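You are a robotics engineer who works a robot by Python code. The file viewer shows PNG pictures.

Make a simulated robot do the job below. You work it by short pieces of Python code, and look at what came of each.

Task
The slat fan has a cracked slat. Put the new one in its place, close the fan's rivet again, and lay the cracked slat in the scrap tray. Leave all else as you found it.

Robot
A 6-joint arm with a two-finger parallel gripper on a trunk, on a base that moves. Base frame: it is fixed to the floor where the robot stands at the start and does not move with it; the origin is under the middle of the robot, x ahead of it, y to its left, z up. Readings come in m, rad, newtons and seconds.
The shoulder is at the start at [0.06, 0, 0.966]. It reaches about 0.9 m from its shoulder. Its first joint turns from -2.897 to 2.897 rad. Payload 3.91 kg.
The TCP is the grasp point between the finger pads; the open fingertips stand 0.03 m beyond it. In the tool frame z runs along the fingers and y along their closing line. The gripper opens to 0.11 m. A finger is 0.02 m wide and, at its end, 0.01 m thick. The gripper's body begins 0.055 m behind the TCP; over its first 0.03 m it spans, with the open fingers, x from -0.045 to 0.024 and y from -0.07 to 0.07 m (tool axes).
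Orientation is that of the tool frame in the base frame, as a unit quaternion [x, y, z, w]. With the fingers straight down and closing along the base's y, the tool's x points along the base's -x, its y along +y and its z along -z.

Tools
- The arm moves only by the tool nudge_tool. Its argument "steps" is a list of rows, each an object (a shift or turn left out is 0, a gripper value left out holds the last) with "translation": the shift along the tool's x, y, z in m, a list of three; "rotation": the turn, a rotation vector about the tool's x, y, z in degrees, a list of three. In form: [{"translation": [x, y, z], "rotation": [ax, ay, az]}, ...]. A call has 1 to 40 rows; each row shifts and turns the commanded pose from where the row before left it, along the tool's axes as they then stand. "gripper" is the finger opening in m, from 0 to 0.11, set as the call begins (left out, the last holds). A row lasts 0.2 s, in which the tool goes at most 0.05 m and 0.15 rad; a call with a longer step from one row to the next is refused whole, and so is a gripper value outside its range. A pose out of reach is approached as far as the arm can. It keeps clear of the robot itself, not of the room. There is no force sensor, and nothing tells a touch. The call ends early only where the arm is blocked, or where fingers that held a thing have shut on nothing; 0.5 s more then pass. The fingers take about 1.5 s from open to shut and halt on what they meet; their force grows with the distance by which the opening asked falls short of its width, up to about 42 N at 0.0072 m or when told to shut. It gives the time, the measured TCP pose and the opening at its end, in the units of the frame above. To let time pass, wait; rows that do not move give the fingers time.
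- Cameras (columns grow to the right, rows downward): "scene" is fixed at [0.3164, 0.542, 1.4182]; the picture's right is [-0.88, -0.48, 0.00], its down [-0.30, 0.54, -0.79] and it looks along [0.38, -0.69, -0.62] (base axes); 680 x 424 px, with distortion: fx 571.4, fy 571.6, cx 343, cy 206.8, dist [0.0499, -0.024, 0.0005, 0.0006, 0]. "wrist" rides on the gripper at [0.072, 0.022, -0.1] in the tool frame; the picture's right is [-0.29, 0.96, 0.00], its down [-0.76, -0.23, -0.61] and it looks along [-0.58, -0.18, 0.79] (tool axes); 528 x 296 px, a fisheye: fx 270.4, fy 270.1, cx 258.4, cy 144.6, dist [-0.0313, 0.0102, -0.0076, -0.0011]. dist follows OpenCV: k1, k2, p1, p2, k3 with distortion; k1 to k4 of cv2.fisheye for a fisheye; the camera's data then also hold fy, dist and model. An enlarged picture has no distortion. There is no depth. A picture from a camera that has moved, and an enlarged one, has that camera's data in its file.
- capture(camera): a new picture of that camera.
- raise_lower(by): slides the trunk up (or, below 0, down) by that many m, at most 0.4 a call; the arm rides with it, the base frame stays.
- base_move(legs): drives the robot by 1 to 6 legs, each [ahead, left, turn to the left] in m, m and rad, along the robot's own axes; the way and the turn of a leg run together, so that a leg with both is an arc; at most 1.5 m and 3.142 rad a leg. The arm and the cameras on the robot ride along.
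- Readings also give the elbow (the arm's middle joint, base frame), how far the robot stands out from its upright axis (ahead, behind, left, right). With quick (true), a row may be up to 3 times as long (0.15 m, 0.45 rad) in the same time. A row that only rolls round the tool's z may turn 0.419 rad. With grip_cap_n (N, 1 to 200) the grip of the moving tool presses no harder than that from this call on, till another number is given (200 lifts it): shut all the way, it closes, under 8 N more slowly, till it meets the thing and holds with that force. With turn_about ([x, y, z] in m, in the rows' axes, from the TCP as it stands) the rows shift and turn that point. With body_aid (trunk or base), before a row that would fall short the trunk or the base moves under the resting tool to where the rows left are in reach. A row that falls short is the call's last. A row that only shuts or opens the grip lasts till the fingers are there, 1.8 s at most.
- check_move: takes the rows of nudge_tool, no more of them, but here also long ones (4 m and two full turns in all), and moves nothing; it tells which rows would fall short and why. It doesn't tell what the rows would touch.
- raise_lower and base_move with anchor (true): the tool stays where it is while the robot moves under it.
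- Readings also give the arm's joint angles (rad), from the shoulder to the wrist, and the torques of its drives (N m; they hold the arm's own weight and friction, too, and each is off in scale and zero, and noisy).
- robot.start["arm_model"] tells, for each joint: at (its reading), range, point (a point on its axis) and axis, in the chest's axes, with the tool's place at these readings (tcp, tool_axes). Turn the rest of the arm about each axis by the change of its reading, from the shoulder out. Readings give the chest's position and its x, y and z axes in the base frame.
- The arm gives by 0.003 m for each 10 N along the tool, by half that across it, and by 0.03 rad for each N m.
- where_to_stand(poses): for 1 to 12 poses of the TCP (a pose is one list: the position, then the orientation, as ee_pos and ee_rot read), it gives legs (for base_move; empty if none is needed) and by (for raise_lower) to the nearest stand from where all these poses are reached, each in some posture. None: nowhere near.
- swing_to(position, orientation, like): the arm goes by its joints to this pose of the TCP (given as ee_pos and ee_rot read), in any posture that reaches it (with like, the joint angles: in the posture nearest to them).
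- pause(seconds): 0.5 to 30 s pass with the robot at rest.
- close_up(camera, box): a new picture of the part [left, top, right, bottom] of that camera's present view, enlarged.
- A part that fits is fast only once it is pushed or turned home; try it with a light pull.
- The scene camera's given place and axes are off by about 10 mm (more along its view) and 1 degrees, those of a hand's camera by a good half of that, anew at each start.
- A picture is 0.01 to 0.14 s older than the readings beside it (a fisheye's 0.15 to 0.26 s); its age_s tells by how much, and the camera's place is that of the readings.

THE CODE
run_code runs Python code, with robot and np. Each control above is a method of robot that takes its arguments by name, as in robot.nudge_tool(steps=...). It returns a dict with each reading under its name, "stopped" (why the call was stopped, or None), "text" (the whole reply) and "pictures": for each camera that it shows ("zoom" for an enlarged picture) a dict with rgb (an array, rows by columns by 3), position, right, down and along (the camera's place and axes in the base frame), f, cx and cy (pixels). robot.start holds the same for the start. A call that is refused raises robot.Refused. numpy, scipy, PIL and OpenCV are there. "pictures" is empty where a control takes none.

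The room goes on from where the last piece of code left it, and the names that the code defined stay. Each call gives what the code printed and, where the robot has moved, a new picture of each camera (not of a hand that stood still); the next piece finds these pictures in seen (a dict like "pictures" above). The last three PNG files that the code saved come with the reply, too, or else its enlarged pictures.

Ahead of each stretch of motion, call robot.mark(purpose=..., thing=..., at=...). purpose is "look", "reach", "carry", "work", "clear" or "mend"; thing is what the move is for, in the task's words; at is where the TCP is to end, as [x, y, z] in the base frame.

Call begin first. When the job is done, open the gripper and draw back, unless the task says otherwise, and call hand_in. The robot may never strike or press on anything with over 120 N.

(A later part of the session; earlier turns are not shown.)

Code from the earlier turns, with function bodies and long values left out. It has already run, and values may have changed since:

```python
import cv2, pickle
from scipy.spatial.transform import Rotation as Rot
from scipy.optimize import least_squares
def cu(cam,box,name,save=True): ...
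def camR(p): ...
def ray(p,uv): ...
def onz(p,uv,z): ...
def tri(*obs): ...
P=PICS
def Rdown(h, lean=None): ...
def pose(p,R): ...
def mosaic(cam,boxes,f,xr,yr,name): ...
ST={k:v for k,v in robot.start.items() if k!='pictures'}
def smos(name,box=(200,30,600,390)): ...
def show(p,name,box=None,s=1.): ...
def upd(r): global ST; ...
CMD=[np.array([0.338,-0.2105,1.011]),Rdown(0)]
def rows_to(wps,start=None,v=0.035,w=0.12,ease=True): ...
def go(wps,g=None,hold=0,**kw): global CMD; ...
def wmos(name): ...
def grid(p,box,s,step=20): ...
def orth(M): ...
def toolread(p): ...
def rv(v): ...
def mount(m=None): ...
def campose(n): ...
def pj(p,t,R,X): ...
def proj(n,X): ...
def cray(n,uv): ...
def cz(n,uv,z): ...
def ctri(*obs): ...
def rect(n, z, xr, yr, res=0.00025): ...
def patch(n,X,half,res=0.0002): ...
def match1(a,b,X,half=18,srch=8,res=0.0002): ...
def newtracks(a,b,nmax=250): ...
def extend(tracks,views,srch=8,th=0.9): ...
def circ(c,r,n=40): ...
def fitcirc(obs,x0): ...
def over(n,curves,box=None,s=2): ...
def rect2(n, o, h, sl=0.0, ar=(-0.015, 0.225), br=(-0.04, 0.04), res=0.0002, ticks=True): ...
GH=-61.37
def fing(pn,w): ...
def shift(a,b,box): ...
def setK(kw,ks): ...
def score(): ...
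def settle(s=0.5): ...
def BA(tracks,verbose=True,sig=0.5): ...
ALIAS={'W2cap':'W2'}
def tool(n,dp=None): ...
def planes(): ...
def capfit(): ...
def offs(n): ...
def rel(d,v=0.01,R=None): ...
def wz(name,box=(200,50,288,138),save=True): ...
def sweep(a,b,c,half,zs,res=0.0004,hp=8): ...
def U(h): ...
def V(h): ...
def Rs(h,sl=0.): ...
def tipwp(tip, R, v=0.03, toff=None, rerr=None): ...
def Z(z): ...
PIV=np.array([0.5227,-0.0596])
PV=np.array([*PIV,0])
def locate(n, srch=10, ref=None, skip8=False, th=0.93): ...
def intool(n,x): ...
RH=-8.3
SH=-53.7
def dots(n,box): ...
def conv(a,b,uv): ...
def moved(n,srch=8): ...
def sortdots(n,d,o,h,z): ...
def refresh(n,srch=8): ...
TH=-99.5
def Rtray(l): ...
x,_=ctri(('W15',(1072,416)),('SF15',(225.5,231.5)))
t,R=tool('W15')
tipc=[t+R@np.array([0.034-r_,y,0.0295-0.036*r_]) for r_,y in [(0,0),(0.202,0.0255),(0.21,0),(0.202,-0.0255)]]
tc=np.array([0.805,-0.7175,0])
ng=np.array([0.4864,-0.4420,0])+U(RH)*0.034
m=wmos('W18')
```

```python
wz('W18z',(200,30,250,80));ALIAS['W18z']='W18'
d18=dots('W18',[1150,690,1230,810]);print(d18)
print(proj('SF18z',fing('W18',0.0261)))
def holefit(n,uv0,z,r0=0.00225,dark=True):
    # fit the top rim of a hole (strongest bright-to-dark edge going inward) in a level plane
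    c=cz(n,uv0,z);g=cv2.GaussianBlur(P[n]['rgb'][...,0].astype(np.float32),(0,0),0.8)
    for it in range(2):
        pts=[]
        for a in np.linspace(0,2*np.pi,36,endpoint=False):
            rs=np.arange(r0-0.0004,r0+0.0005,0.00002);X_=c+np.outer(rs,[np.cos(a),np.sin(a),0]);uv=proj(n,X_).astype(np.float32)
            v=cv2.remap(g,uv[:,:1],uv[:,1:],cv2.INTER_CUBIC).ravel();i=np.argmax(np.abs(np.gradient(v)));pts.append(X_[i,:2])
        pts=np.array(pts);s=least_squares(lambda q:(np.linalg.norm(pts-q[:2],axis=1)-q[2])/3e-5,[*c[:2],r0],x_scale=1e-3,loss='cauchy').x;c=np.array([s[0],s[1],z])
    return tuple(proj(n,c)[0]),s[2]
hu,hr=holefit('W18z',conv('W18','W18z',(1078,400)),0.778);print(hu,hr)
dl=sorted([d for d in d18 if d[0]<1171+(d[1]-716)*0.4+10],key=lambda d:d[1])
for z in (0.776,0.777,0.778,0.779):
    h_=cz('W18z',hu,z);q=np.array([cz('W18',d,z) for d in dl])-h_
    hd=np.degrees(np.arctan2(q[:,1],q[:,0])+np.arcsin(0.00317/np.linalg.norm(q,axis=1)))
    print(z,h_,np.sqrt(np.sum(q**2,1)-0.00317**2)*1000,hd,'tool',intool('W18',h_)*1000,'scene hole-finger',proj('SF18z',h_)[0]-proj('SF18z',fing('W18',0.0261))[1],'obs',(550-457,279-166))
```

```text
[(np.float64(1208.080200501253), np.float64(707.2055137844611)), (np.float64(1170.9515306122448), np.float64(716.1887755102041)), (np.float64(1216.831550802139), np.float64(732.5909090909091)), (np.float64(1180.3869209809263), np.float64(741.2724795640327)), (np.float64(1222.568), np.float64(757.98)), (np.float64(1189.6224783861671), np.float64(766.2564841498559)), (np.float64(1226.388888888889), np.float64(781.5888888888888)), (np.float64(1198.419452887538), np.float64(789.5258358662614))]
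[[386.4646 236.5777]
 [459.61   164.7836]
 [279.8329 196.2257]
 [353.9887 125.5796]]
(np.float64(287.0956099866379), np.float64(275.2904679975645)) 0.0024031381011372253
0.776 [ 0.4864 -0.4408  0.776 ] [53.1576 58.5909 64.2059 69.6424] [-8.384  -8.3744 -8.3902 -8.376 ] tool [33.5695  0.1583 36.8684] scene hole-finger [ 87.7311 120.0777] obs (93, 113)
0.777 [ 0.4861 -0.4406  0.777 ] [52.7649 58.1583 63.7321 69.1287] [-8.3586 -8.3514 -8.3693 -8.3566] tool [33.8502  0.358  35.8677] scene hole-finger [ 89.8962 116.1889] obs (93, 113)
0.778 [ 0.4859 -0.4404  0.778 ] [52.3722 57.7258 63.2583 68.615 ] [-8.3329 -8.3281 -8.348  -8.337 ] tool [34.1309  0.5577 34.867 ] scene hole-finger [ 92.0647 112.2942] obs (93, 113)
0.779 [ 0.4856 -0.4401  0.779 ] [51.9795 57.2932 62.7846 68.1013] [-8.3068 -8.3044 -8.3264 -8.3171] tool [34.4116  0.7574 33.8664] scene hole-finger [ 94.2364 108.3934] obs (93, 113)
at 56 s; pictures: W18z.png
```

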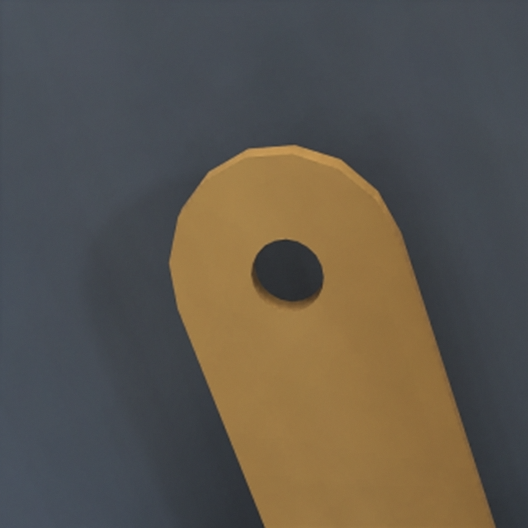

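```python
r=go([rel(V(RH)*0.0005+Z(-0.0079),0.003)],hold=1)
r=go([],g=0.0,hold=2,grip_cap_n=28)
wz('W19z',(200,35,250,85),False)
np_=PV+U(SH+0.6)*0.034
if 0.013<ST['grip_width']<0.0175:
    robot.mark(purpose='carry',thing="the new slat, onto the rivet post",at=list(np_+Z(0.8305)))
    r=go([rel([0,0,0.005],0.005),rel([0,0.002,0.025],0.012)],hold=2)
    wz('W20z',(200,35,250,85),False);m=wmos('W20');ALIAS['W20z']='W20';show(np.hstack([P['W19z']['rgb'],P['W20z']['rgb']]),'a')
    b=cu('scene',[457,133,513,168],'SF20z');a=cu('scene',[400,105,520,180],'SF20');print(proj('SF20z',fing('W20',ST['grip_width'])))
```

```text
t 56.7 pos [0.5201, -0.4457, 0.8057] rot [0.072, 0.997, 0.0, 0.0] grip 0.0261 stopped None
 q [0.019, 0.661, 0.0, 1.705, 0.0, 0.775, 0.124] tau [0.24, -16.49, -0.07, -3.25, -0.06, -0.07, -0.02] chest [0.0468, -0.4376, 0.966]
 err mm [-0.3161  1.8133  1.9   ] deg [0.     0.     0.0389]
t 57.8 pos [0.5199, -0.4458, 0.8052] rot [0.072, 0.997, -0.002, -0.001] grip 0.0149 stopped None
 q [0.019, 0.663, 0.0, 1.705, -0.002, 0.775, 0.127] tau [-0.14, -16.0, -0.12, -3.48, -0.02, 0.08, 0.0] chest [0.0468, -0.4376, 0.9661]
 err mm [-0.5161  1.7133  1.4   ] deg [-0.2204  0.1309  0.0389]
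t 59.1 pos [0.5207, -0.4442, 0.8295] rot [0.072, 0.997, -0.002, -0.001] grip 0.0149 stopped None
 q [0.014, 0.609, 0.0, 1.691, -0.002, 0.845, 0.131] tau [-0.1, -15.14, -0.16, -3.76, -0.06, -0.04, -0.02] chest [0.0467, -0.4376, 0.966]
 err mm [0.2839 1.3133 0.7   ] deg [-0.2204  0.1309  0.0389]
[[389.6908 200.1681]
 [433.4185 157.6694]
 [282.0482 160.7303]
 [326.3873 118.9137]]
at 59 s; pictures: scene, wrist, a.png, SF20z.png, SF20.png
```

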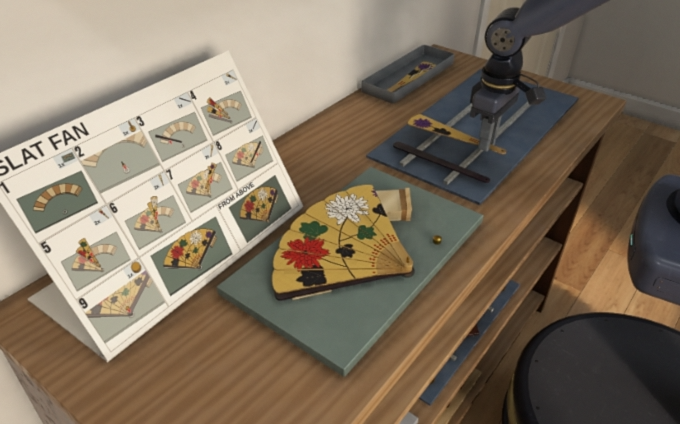

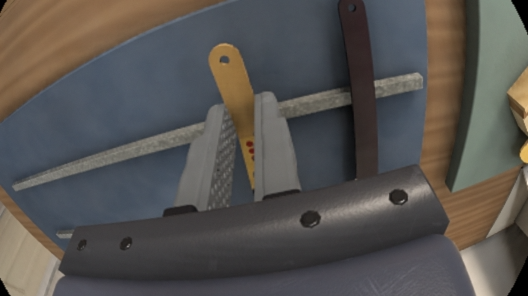

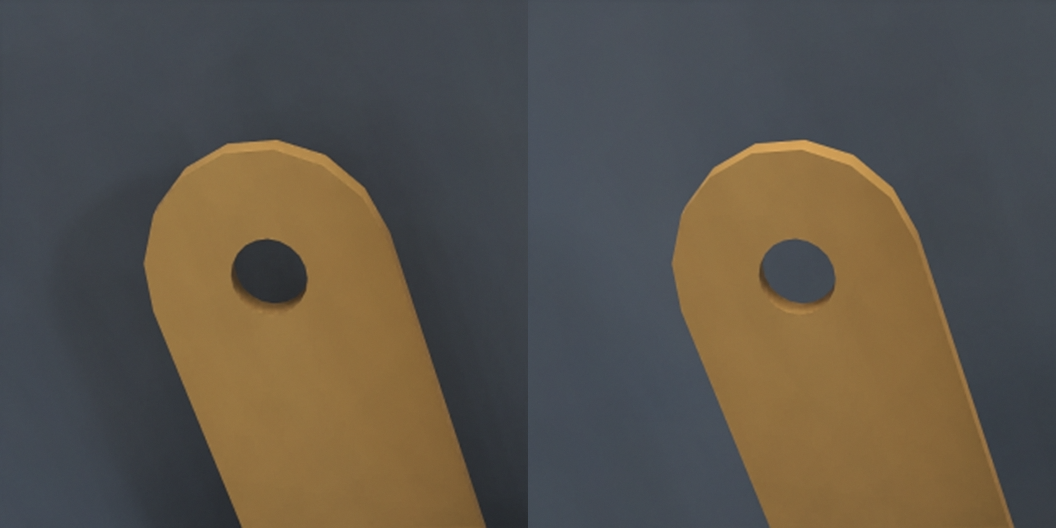

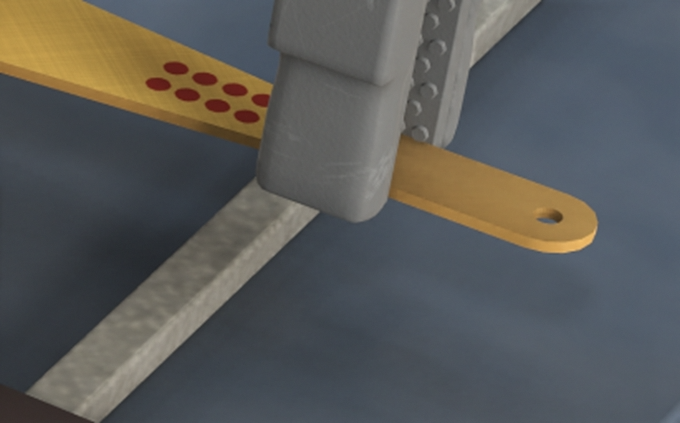

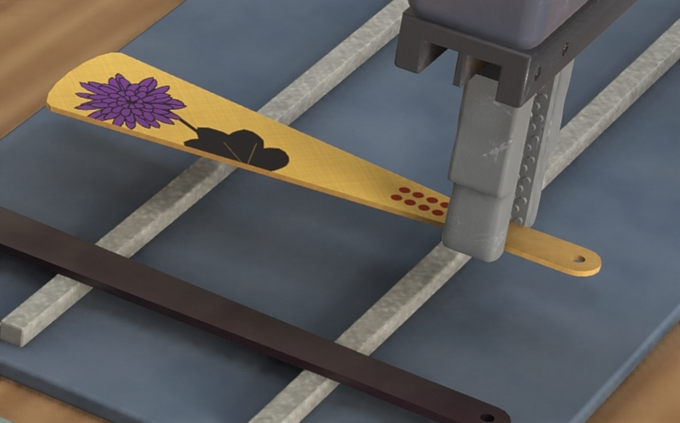

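```python
def toolray(n,uv,z):
    p=P[n];mt,mR=mount();d=mR@np.array([(uv[0]-p['cx'])/p['f'],(uv[1]-p['cy'])/p['f'],1]);return mt+d*(z-mt[2])/d[2]
HU=(269.5,276.5);print(ctri(('W20z',HU),('SF20z',(548,215.5))));HT=toolray('W20z',HU,0.0275);print('hole in tool',HT)
t,R=tool('W20')
for z in (0.0265,0.0275,0.0285):print(z,proj('SF20',t+R@np.array([HT[0]-0.179,0.004,z]))[0]-proj('SF20',t+R@HT)[0],'obs',(131-579.5,102-259))
def featwp(ft,target,R,v=0.03):
    return tipwp(np.array(target)-R.apply(ft-np.array([0,0,0.03])),R,v)
POST=np.array([0.5228,-0.0596,0.8121]);PV=np.array([0.5228,-0.0596,0])
RERR=np.array([-0.005,0.0,0.0025]);TOFF=np.array([-0.0004,0.0013,0.0001])
Rn=Rs(SH+0.7)
r=go([rel([0,0.02,0.02],0.02),featwp(HT,PV+[0,-0.03,0.834],Rs(SH+4),0.035),featwp(HT,PV+Z(0.826),Rn,0.016),featwp(HT,PV+Z(0.8165),Rn,0.005)],hold=4)
def look(k,hu,zt,box=(200,35,250,85)):
    n='W%d'%k;wmos(n);locate(n,skip8=True);wz(n+'z',box,False);ALIAS[n+'z']=n;cu('scene',[380,235,436,270],'SF%dz'%k,False)
    t,R=tool(n);h=t+R@toolray(n+'z',hu,zt)
    print('hole',h,'minus post mm',(h-POST)*1000,'heading',np.degrees(np.arctan2(-R[1,0],-R[0,0])).round(2),'slope',(-R[2,0]).round(4),'roll',R[2,1].round(4))
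    cs=[circ(h,0.0024,16),POST[None]]
    show(np.hstack([over(n+'z',cs,None,1.2)[:630],over('SF%dz'%k,cs,[150,0,550,423],1.5)[:630]]),'a');return h
h=look(21,HU,0.0275)
```

```text
(array([ 0.4868, -0.4398,  0.802 ]), [0.13, 0.13])
hole in tool [0.0339 0.0001 0.0275]
0.0265 [-446.1064 -158.3062] obs (-448.5, -157)
0.0275 [-446.3647 -155.9825] obs (-448.5, -157)
0.0285 [-446.6228 -153.6613] obs (-448.5, -157)
t 63.3 pos [0.5442, -0.0853, 0.8451] rot [0.447, 0.895, 0.0, -0.004] grip 0.0149 stopped None
 q [-0.674, 0.899, 0.0, 1.094, 0.009, 1.147, 1.595] tau [0.14, -22.0, -0.29, -5.2, -0.04, -0.01, 0.02] chest [0.0468, -0.4361, 0.9658]
 err mm [0.6478 2.8705 1.2004] deg [-0.0815  0.41    0.0654]
locate W21 127 med px 0.12 dp [-0.3  -0.61 -0.6  -3.2  -0.87  0.35]
W21 true [ 0.5434 -0.0856  0.8442] true-cmd mm [-0.1551  2.6081  0.2945] mrad [-1.3173  4.5737  1.1119] tip [ 0.5433 -0.0855  0.8142]
hole [ 0.523  -0.0583  0.8169] minus post mm [0.1574 1.2874 4.7874] heading -53.08 slope -0.0057 roll -0.0014
at 63 s; pictures: scene, wrist, a.png
```

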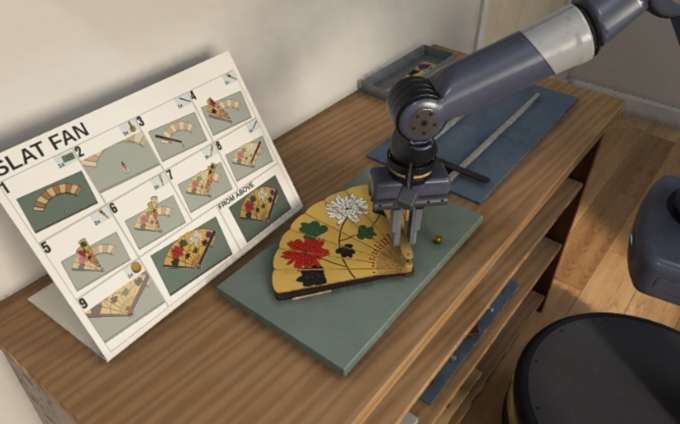

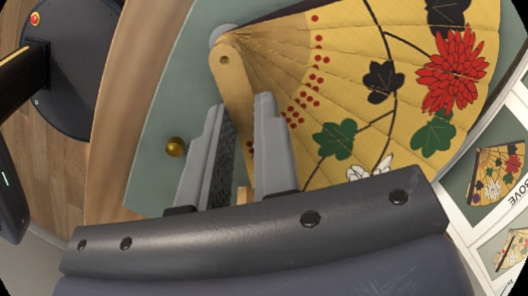

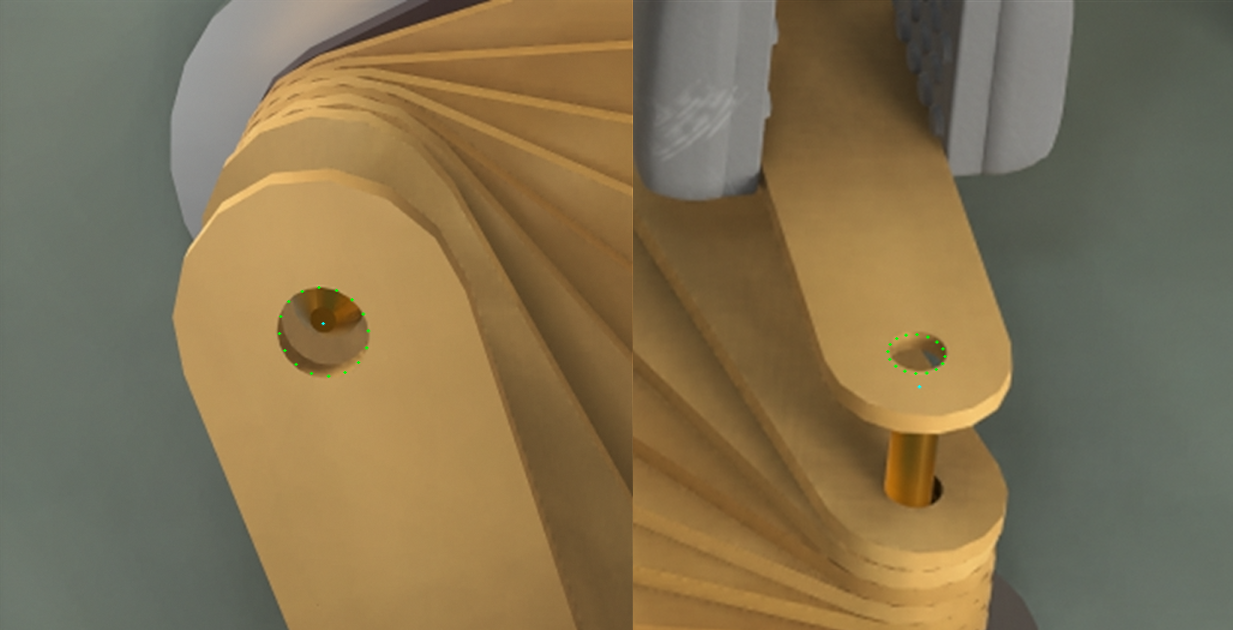

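```python
def relf(ft,d,rot=(0,0,0),v=0.002,base=None):
    p,R=base or CMD;R2=Rot.from_rotvec(rot)*R;return (p+R.apply(ft)+np.array(d)-R2.apply(ft),R2,v)
rot=-V(SH)*0.006
r=go([relf(HT,[-0.0002,-0.0011,-0.0018],rot,0.003),relf(HT,[-0.0002,-0.0011,-0.004],rot,0.0012)],hold=3)
h=look(22,HU,0.0275)
```

```text
t 64.6 pos [0.5427, -0.0868, 0.8388] rot [0.446, 0.895, -0.002, 0.001] grip 0.0149 stopped None
 q [-0.675, 0.906, 0.0, 1.1, 0.0, 1.14, 1.6] tau [-0.16, -22.29, -0.06, -5.15, -0.02, 0.0, -0.01] chest [0.0468, -0.4361, 0.9658]
 err mm [-0.5547  2.3377 -1.3032] deg [-0.266   0.2039  0.1659]
locate W22 122 med px 0.13 dp [ 0.79  0.48  0.53 -1.29 -1.08  0.19]
W22 true [ 0.5433 -0.087   0.8395] true-cmd mm [ 0.0354  2.0938 -0.5806] mrad [-5.0643  4.9942  1.0805] tip [ 0.5432 -0.0872  0.8095]
hole [ 0.5229 -0.06    0.8119] minus post mm [ 0.1362 -0.4298 -0.1809] heading -53.08 slope 0.0031 roll -0.0041
at 65 s; pictures: scene, wrist, a.png
```

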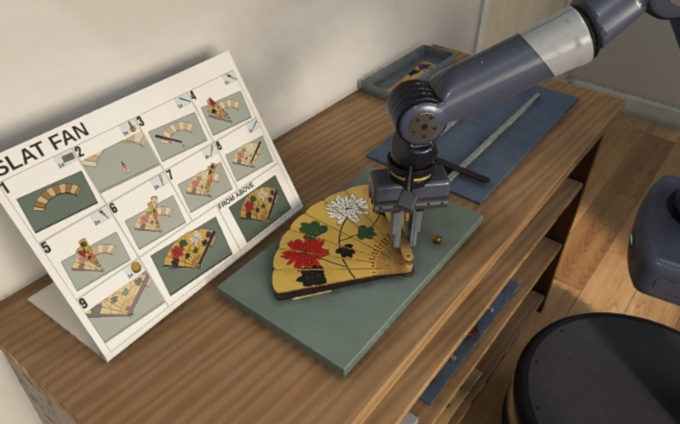

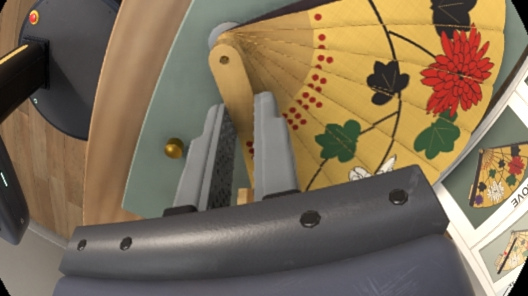

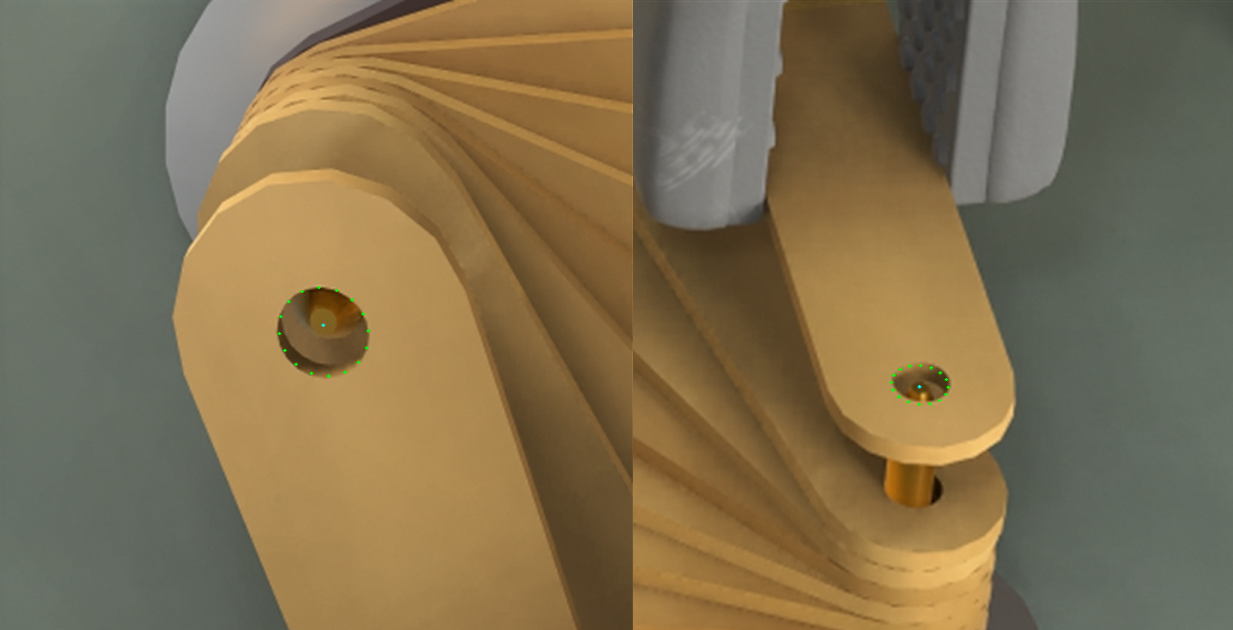

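```python
r=go([relf(HT,[-0.00015,0.0004,-0.001],v=0.0012),relf(HT,[-0.00015,0.0004,-0.0088],v=0.0016)],hold=3)
h=look(23,HU,0.0275)
show(P['W23'],'b',[900,300,1500,1050],1.3);a=cu('scene',[355,160,465,285],'SF23')
```

```text
t 66.5 pos [0.5431, -0.0867, 0.8305] rot [0.446, 0.895, -0.002, 0.001] grip 0.0149 stopped None
 q [-0.675, 0.92, 0.0, 1.103, 0.0, 1.121, 1.602] tau [0.15, -22.28, -0.08, -5.02, -0.06, 0.01, 0.01] chest [0.0468, -0.4361, 0.9658]
 err mm [-0.0047  2.0377 -0.8032] deg [-0.266   0.2039  0.1659]
locate W23 117 med px 0.2 dp [-0.01  0.7   0.45 -1.73  4.92  0.31]
W23 true [ 0.5435 -0.0864  0.8308] true-cmd mm [ 0.3964  2.308  -0.4585] mrad [-5.6608  7.5883  1.1255] tip [ 0.5434 -0.0866  0.8008]
hole [ 0.5231 -0.0594  0.8033] minus post mm [ 0.2746  0.1671 -8.8221] heading -53.08 slope 0.002 roll -0.0065
at 67 s; pictures: scene, wrist, a.png, b.png, SF23.png
```

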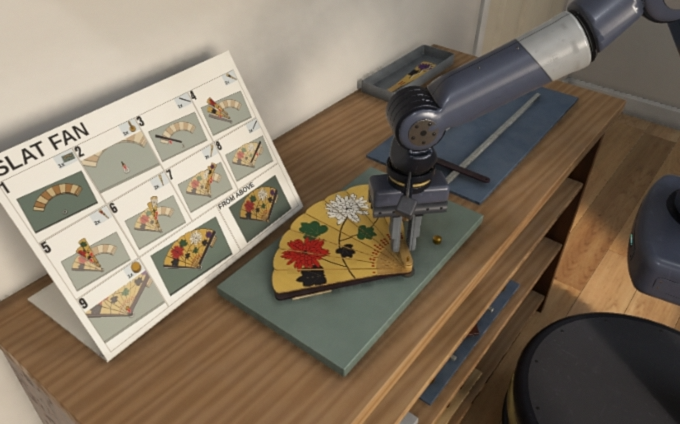

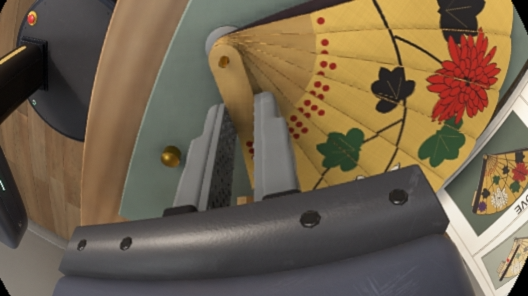

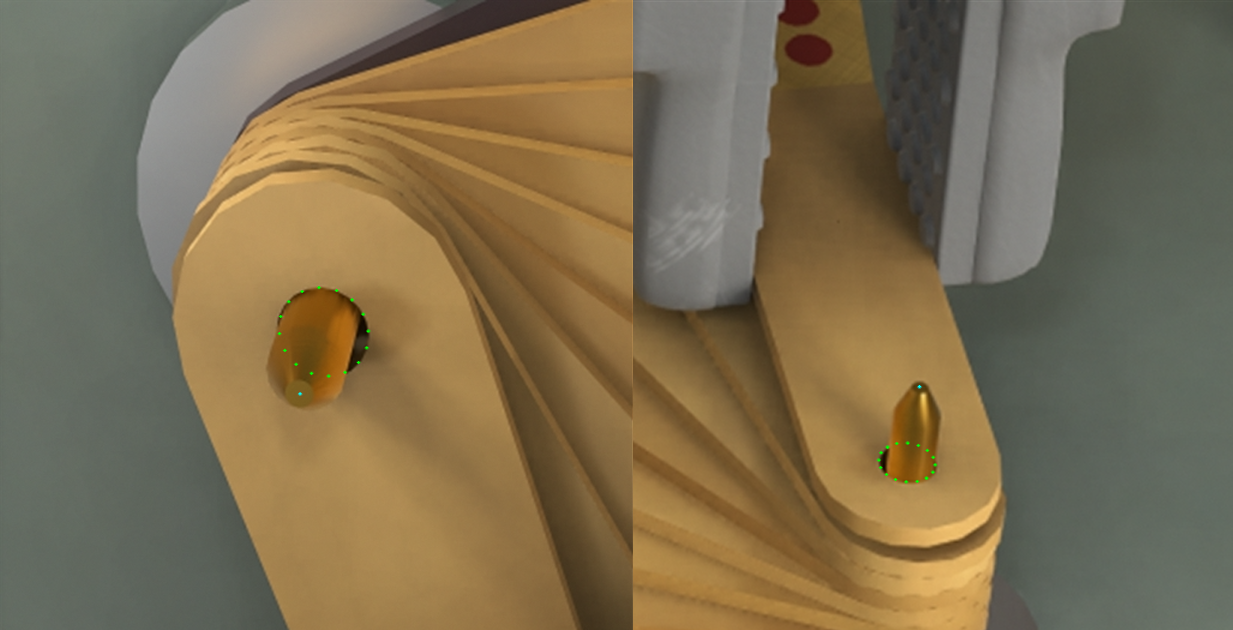

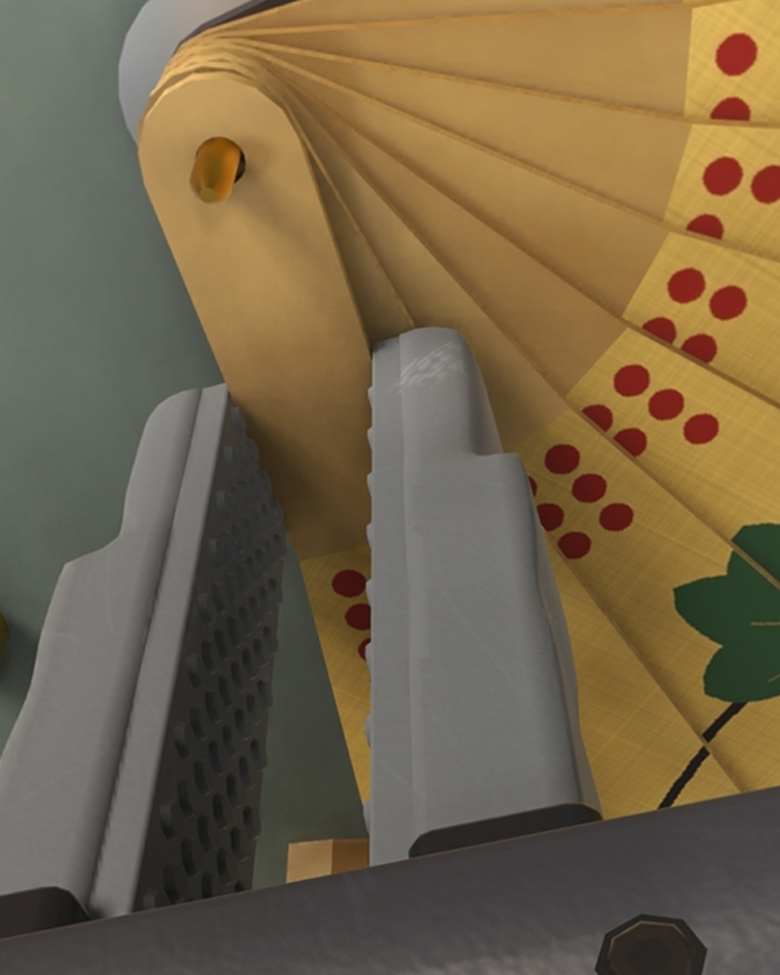

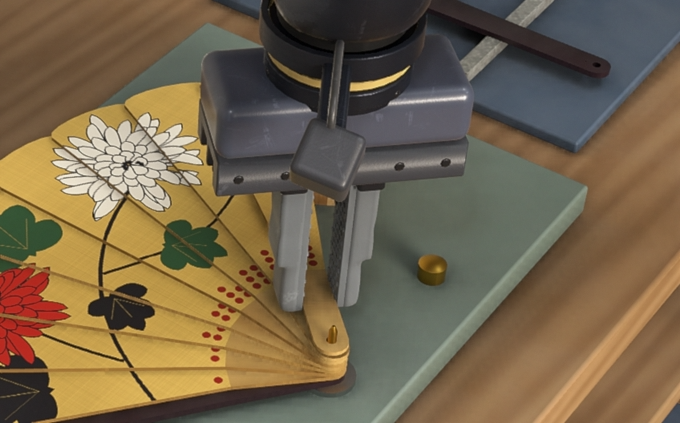

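```python
def edge(n,h_,r_,z,b0,w=0.003,ch=lambda im:im[...,0]-im[...,2]):
    bs=np.arange(b0-w,b0+w,0.00005);v=0
    g=ch(P[n]['rgb'].astype(np.float32))
    for dr in (-0.001,0,0.001):
        uv=proj(n,PV+Z(z)+U(h_)*(r_+dr)+np.outer(bs,V(h_))).astype(np.float32);v=v+cv2.remap(g,uv[:,:1],uv[:,1:],cv2.INTER_CUBIC).ravel()
    from scipy.ndimage import gaussian_filter1d
    return round(bs[np.argmax(np.abs(gaussian_filter1d(v,3,order=1)))]*1000,2)
for n,z in (('W12',0.8028),('W23',0.8034)):
    print(n,[edge(n,SH,r_,z,-0.008-max(0,r_-0.047)*0.114) for r_ in (0.008,0.06,0.08,0.10,0.11)])
show(np.vstack([rect2(n,PV+Z(0.803),SH,0,ar=(-0.012,0.16),br=(-0.035,0.015),res=0.00014) for n in('W12','W23')]),'a')
```

```text
W12 [np.float64(-7.9), np.float64(-9.53), np.float64(-11.86), np.float64(-14.24), np.float64(-12.58)]
W23 [np.float64(-7.7), np.float64(-8.53), np.float64(-10.66), np.float64(-13.44), np.float64(-13.28)]
at 67 s; pictures: a.png
```

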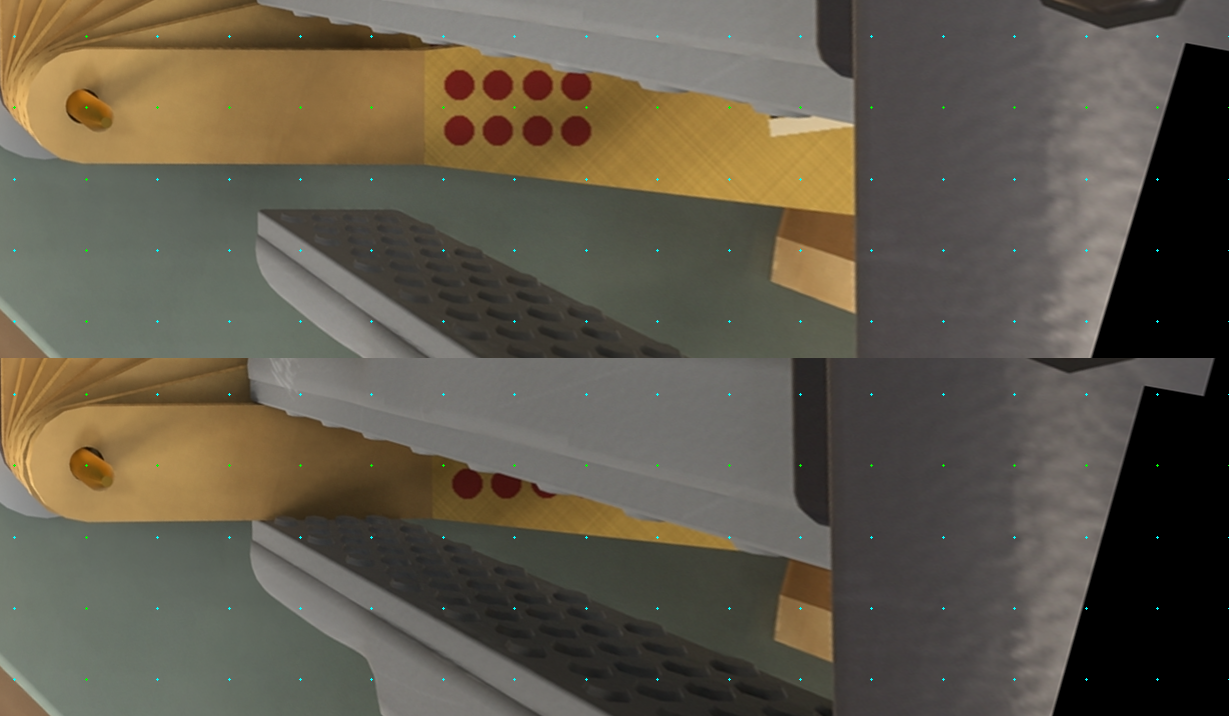

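```python
robot.mark(purpose='work',thing="turn the new slat about the post to its stop",at=list(PV+U(SH)*0.034+Z(0.8307)))
r=go([relf(HT,[-0.0002,-0.0001,0.0],[0,0,np.radians(-0.55)])],hold=3)
h=look(24,HU,0.0275)
for n,z in (('W12',0.8028),('W24',0.8036)):
    print(n,[edge(n,SH,r_,z,-0.008-max(0,r_-0.047)*0.114) for r_ in (0.008,0.06,0.08)])
d=dots('W24',[1150,720,1200,800]);d2=dots('SF24z',[240,0,300,60]);print(d,d2)
x,_=ctri(('W24',d[0]),('SF24z',d2[-1]));print((x-PV)@U(SH),(x-PV)@V(SH),x[2],_)
```

```text
t 67.5 pos [0.543, -0.0871, 0.8304] rot [0.453, 0.891, -0.002, 0.001] grip 0.0149 stopped None
 q [-0.675, 0.918, 0.0, 1.108, -0.002, 1.117, 1.616] tau [0.31, -22.79, -0.19, -4.9, -0.08, -0.14, 0.01] chest [0.0468, -0.436, 0.9658]
 err mm [ 0.3571  1.9302 -0.9032] deg [-0.2634  0.2052 -0.2069]
locate W24 117 med px 0.2 dp [-0.13  0.54  0.41 -3.44  3.25 -0.46]
W24 true [ 0.5432 -0.0864  0.8308] true-cmd mm [ 0.5662  2.5948 -0.5212] mrad [-4.8138  4.6871 -3.8054] tip [ 0.5432 -0.0866  0.8008]
hole [ 0.5233 -0.0591  0.8032] minus post mm [ 0.4588  0.4758 -8.9236] heading -53.91 slope 0.0031 roll -0.0037
W12 [np.float64(-7.9), np.float64(-9.53), np.float64(-11.86)]
W24 [np.float64(-7.4), np.float64(-9.08), np.float64(-11.46)]
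[] [(np.float64(271.1208791208791), np.float64(6.252747252747253)), (np.float64(276.5646551724138), np.float64(32.49568965517241))]
Traceback (most recent call last):
  File "code58", line 8, in <module>
    x,_=ctri(('W24',d[0]),('SF24z',d2[-1]));print((x-PV)@U(SH),(x-PV)@V(SH),x[2],_)
                    ~^^^
IndexError: list index out of range
at 68 s; pictures: scene, wrist, a.png
```

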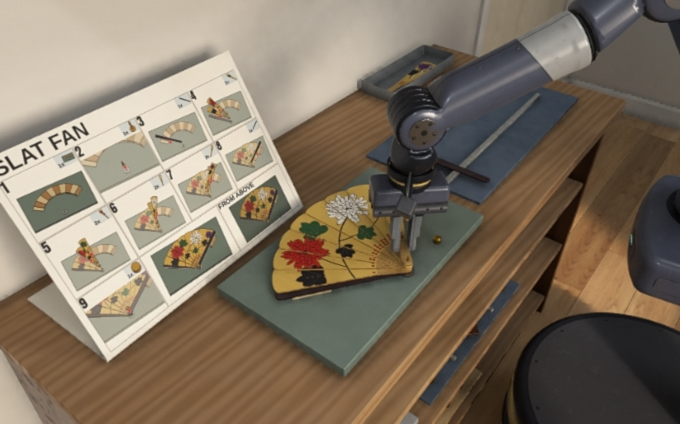

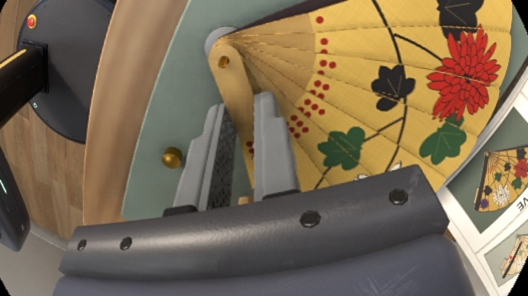

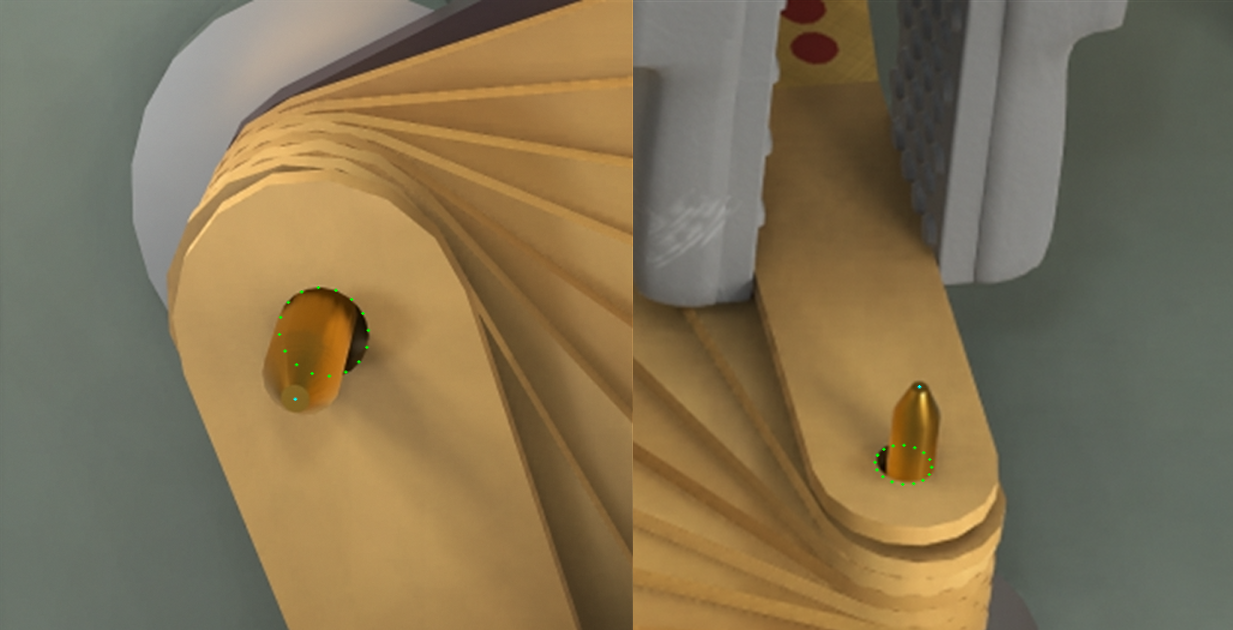

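```python
robot.mark(purpose='clear',thing="the new slat",at=list(PV+U(SH)*0.034+Z(0.86)))
r=go([],g=0.021,hold=1)
gh=cz('W18',(1671,177),0.7787);gq=cz('W18',(1674,860),0.7787);GPH=np.degrees(np.arctan2(*(gq-gh)[1::-1]));print(gh,GPH)
gg=np.array([*gh[:2],0])+U(GPH)*0.036
robot.mark(purpose='reach',thing="the top guard on the rails",at=list(gg+Z(0.806)))
RERR=np.array([0.0,0.0,-0.001]);TOFF=np.array([-0.0003,0.0012,0.0006])
r=go([rel([0,0,0.005],0.005),rel([0,-0.004,0.026],0.02),tipwp(gg+[0,0.025,0.815],Rs(GPH-3),0.037),tipwp(gg+Z(0.798),Rs(GPH),0.018),tipwp(gg+Z(0.783),Rs(GPH),0.008)],g=0.027,hold=4)
m=wmos('W25');b=cu('scene',[450,148,506,183],'SF25z');wz('W25z',(198,26,248,76));ALIAS['W25z']='W25'
smos('S4',(265,160,450,305));refresh('S4')
show(np.vstack([rect2('S1',PV+Z(0.8028),SH,0),rect2('S4',PV+Z(0.8028),SH,0)]),'b')
```

```text
t 68.1 pos [0.5429, -0.0868, 0.8306] rot [0.453, 0.891, -0.002, 0.001] grip 0.0207 stopped None
 q [-0.677, 0.918, 0.0, 1.107, -0.002, 1.119, 1.618] tau [-0.15, -21.85, -0.09, -5.1, -0.05, 0.0, 0.02] chest [0.0468, -0.4361, 0.9658]
 err mm [ 0.2571  2.2302 -0.7032] deg [-0.2634  0.2052 -0.2069]
[ 0.4914 -0.3647  0.7787] -8.168180085374253
t 71.8 pos [0.5266, -0.3692, 0.8132] rot [0.075, 0.997, -0.001, 0.0] grip 0.0267 stopped None
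 q [-0.161, 0.667, 0.0, 1.656, 0.0, 0.819, 0.311] tau [0.07, -16.88, -0.22, -3.79, -0.04, 0.05, 0.0] chest [0.0475, -0.4377, 0.9666]
 err mm [-0.7733  1.7656  0.8   ] deg [-0.1143  0.0081 -0.4931]
slat 1 11 dz at pivot mm -0.01 dslope 0.0009 turn deg 0.0
slat 2 14 dz at pivot mm 0.31 dslope -0.0027 turn deg -0.02
slat 3 54 dz at pivot mm 0.54 dslope -0.0041 turn deg -0.01
slat 4 22 dz at pivot mm 0.66 dslope -0.0052 turn deg -0.01
slat 5 23 dz at pivot mm 0.84 dslope -0.0063 turn deg 0.0
slat 6 68 dz at pivot mm 1.05 dslope -0.0086 turn deg 0.01
slat 7 26 dz at pivot mm 1.2 dslope -0.0099 turn deg 0.01
slat 8 5 dz at pivot mm 2.14 dslope -0.0137 turn deg 0.11
at 72 s; pictures: scene, wrist, SF25z.png, W25z.png, b.png
```

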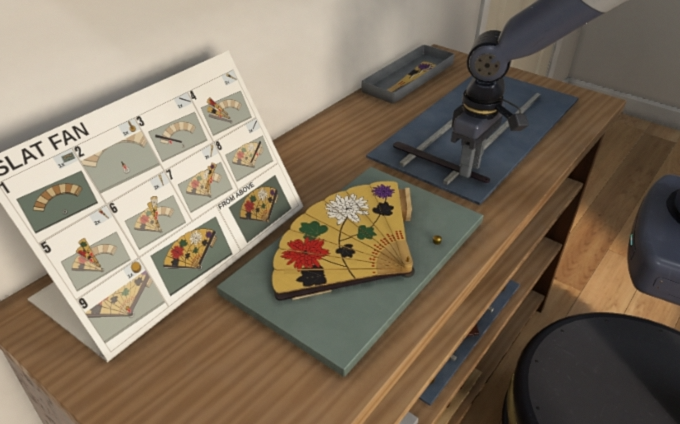

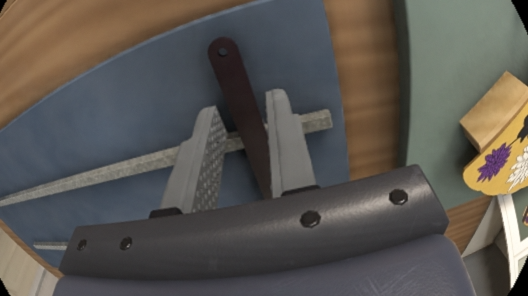

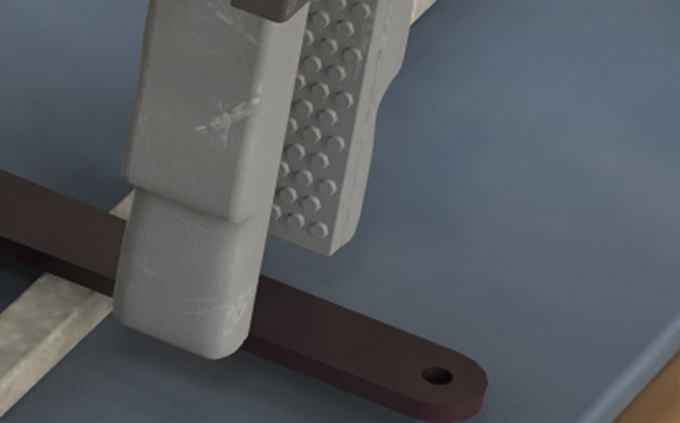

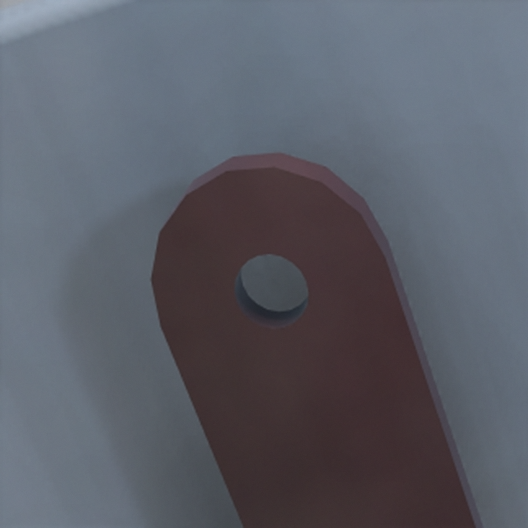

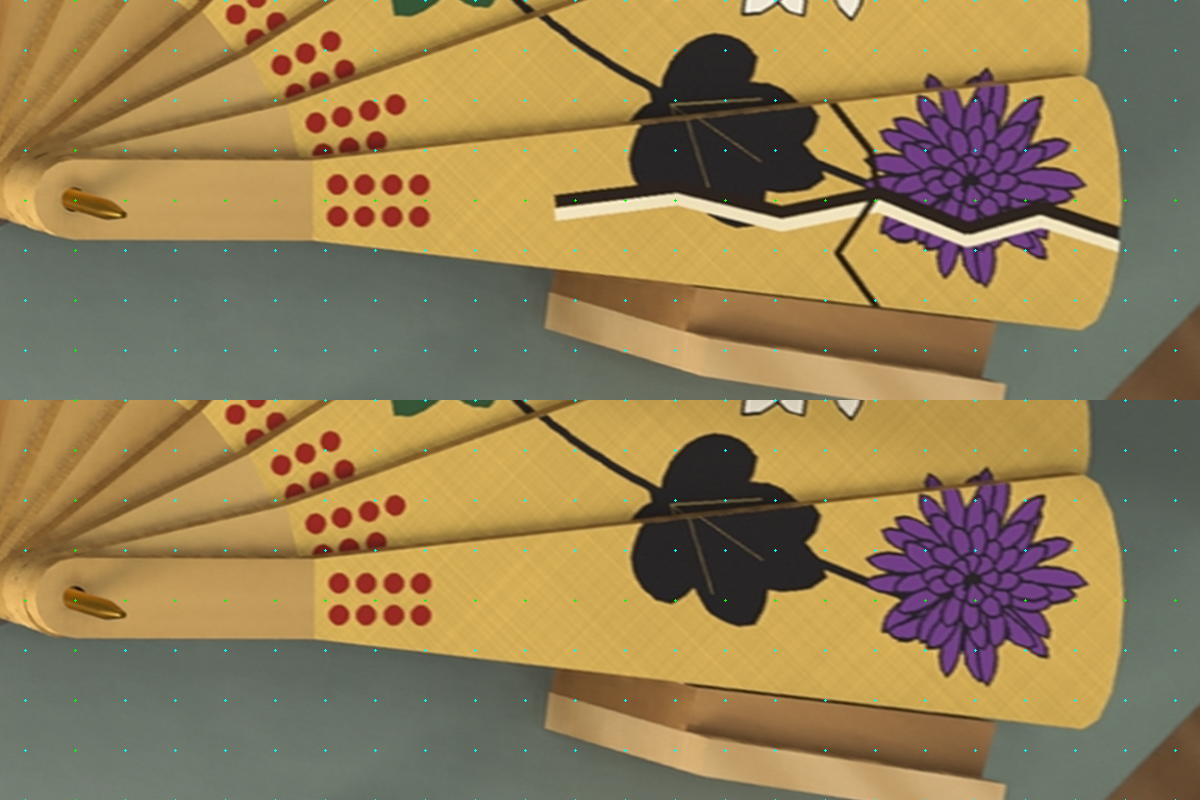

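```python
GU=(271.5,291)
for z in (0.778,0.779,0.780):
    h_=cz('W25z',GU,z);print(z,h_,'tool',intool('W25',h_)*1000,proj('SF25z',h_)[0]-proj('SF25z',fing('W25',0.0267))[1],'obs',(436.5-329,375.5-257))
h_=cz('W25z',GU,0.7788)
def edge2(n,o,h_,r_,b0,w=0.002):
    from scipy.ndimage import gaussian_filter1d
    bs=np.arange(b0-w,b0+w,0.00005);v=0;g=P[n]['rgb'][...,1].astype(np.float32)
    for dr in (-0.001,0,0.001):
        uv=proj(n,o+U(h_)*(r_+dr)+np.outer(bs,V(h_))).astype(np.float32);v=v+cv2.remap(g,uv[:,:1],uv[:,1:],cv2.INTER_CUBIC).ravel()
    return round(float(bs[np.argmax(np.abs(gaussian_filter1d(v,3,order=1)))])*1000,2)
print([(r_,edge2('W25',h_,GPH,r_,-0.008-r_*0.0137),round(-8-r_*13.7,2)) for r_ in (0.006,0.03,0.058,0.08,0.10)])
t,R=tool('W25');print(np.degrees(np.arctan2(-R[1,0],-R[0,0])),offs('W25'))
```

```text
0.778 [ 0.4909 -0.3652  0.778 ] tool [35.8888 -1.1015 34.9997] [106.3407 121.1637] obs (107.5, 118.5)
0.779 [ 0.4907 -0.3649  0.779 ] tool [36.1559 -0.8898 33.9998] [108.344  117.2697] obs (107.5, 118.5)
0.78 [ 0.4904 -0.3647  0.78  ] tool [36.423  -0.678  32.9998] [110.3505 113.3695] obs (107.5, 118.5)
[(0.006, -8.03, -8.08), (0.03, -8.06, -8.41), (0.058, -9.94, -8.79), (0.08, -8.8, -9.1), (0.1, -9.17, -9.37)]
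W25 true [ 0.5266 -0.3694  0.813 ] true-cmd mm [-0.8131  1.5316  0.5923] mrad [ 0.0575  0.1997 -7.4895] tip [ 0.5266 -0.3694  0.783 ]
-8.540003064033504 [-0.0008  0.0015  0.0006]
at 72 s; pictures: none, as the robot has not moved
```

```python
r=go([relf(np.array([0,0,0.03]),-V(GPH)*0.0007+Z(-0.0074),[0,0,np.radians(0.3)],0.003)],hold=1)
r=go([],g=0.0,hold=2,grip_cap_n=28)
GB=(198,30,248,80)
wz('W26z',GB,False)
if 0.013<ST['grip_width']<0.018:
    robot.mark(purpose='carry',thing="the top guard, back onto the rivet post",at=list(PV+U(GH)*0.036+Z(0.833)))
    r=go([rel([0,0,0.005],0.005),rel([0,0.002,0.025],0.012)],hold=2)
    wz('W27z',GB,False);m=wmos('W27');ALIAS['W27z']='W27';show(np.hstack([P['W26z']['rgb'],P['W27z']['rgb']]),'a')
    b=cu('scene',[452,141,508,176],'SF27z');a=cu('scene',[390,110,510,185],'SF27')
```

```text
t 72.8 pos [0.5276, -0.3701, 0.8057] rot [0.07, 0.998, 0.0, -0.001] grip 0.0267 stopped None
 q [-0.159, 0.682, 0.0, 1.662, 0.0, 0.799, 0.3] tau [0.07, -17.23, -0.13, -3.52, -0.05, 0.03, -0.04] chest [0.0475, -0.4377, 0.9666]
 err mm [0.3261 1.5585 0.7   ] deg [ 0.0078  0.1143 -0.2135]
t 74.5 pos [0.528, -0.37, 0.8056] rot [0.07, 0.998, -0.001, -0.002] grip 0.0149 stopped None
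 q [-0.161, 0.684, 0.0, 1.656, -0.002, 0.805, 0.302] tau [0.14, -16.63, -0.15, -3.89, 0.03, 0.07, -0.05] chest [0.0475, -0.4377, 0.9666]
 err mm [0.7261 1.6585 0.6   ] deg [-0.0987  0.2363 -0.2135]
t 75.6 pos [0.5262, -0.3697, 0.8316] rot [0.07, 0.998, -0.001, -0.002] grip 0.0149 stopped None
 q [-0.164, 0.63, 0.0, 1.646, -0.002, 0.869, 0.305] tau [-0.36, -16.41, -0.06, -4.11, -0.09, 0.06, 0.03] chest [0.0475, -0.4377, 0.9666]
 err mm [-1.0739 -0.0415  1.6   ] deg [-0.0987  0.2363 -0.2135]
at 76 s; pictures: scene, wrist, a.png, SF27z.png, SF27.png
```

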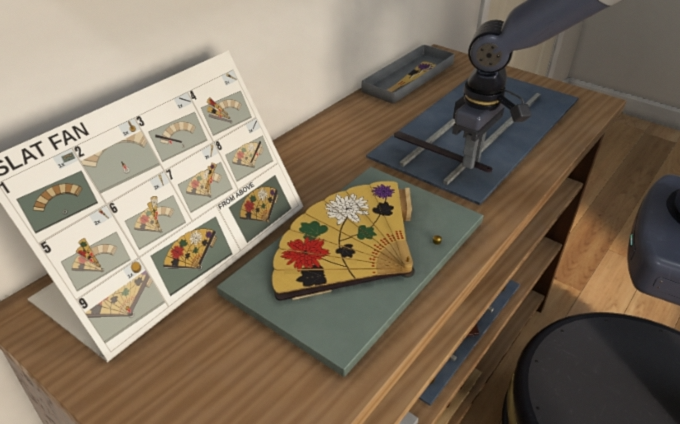

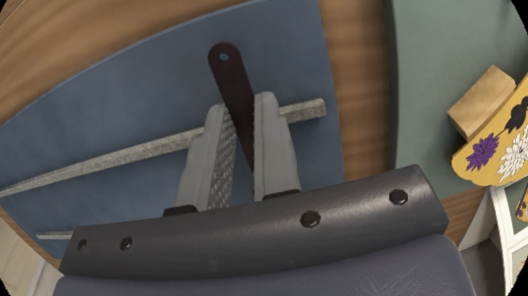

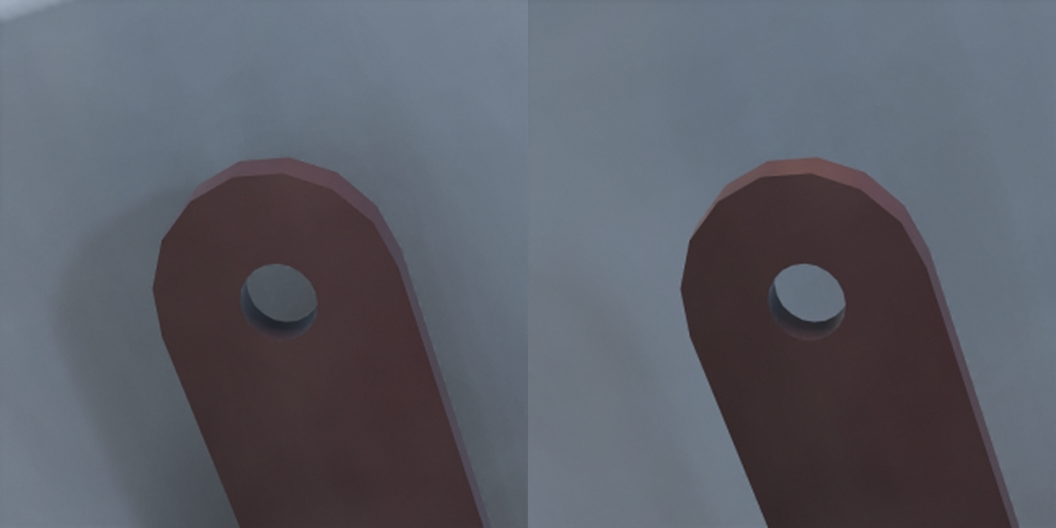

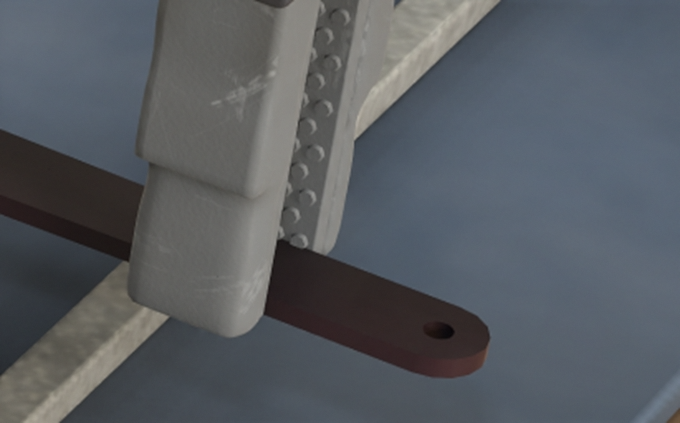

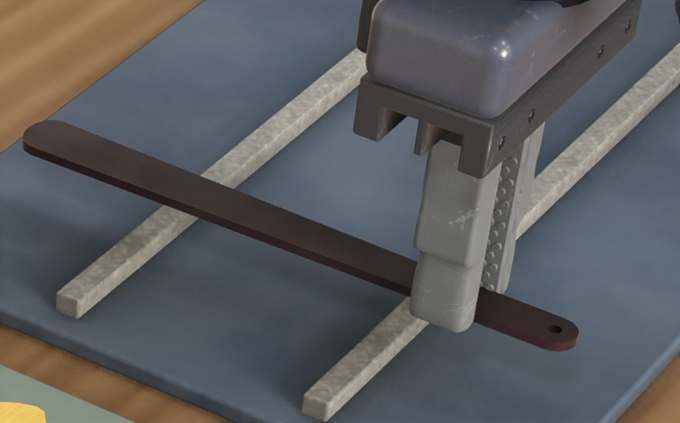

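```python
GU=(279,302);GT=toolray('W27z',GU,0.027);print(GT)
RERR=np.array([-0.003,0.004,0.0015]);TOFF=np.array([0.0,0.0022,0.0])
Rg=Rs(GH+0.45,0.006)
r=go([rel([0,0.02,0.02],0.02),featwp(GT,PV+[0,-0.03,0.835],Rs(GH+4,0.006),0.035),featwp(GT,PV+Z(0.827),Rg,0.016),featwp(GT,PV+Z(0.817),Rg,0.005)],hold=4)
h=look(28,GU,0.027,GB)
```

```text
[0.0352 0.0001 0.027 ]
t 79.3 pos [0.5402, -0.0913, 0.8441] rot [0.508, 0.861, 0.002, 0.003] grip 0.0148 stopped None
 q [-0.674, 0.883, 0.0, 1.131, -0.003, 1.122, 1.738] tau [-0.16, -22.04, -0.27, -5.03, -0.08, -0.02, 0.02] chest [0.0473, -0.4368, 0.9665]
 err mm [ 0.567   1.2496 -0.1104] deg [ 0.1522 -0.0168 -0.0749]
locate W28 138 med px 0.14 dp [-0.44  0.29 -0.22 -1.84 -0.68 -0.67]
W28 true [ 0.5402 -0.0913  0.8432] true-cmd mm [ 0.6029  1.2816 -1.0366] mrad [ 2.3071 -1.1625 -0.7381] tip [ 0.5405 -0.0913  0.8132]
hole [ 0.5235 -0.0604  0.816 ] minus post mm [ 0.6922 -0.8262  3.9393] heading -61.05 slope 0.0039 roll 0.0071
at 79 s; pictures: scene, wrist, a.png
```

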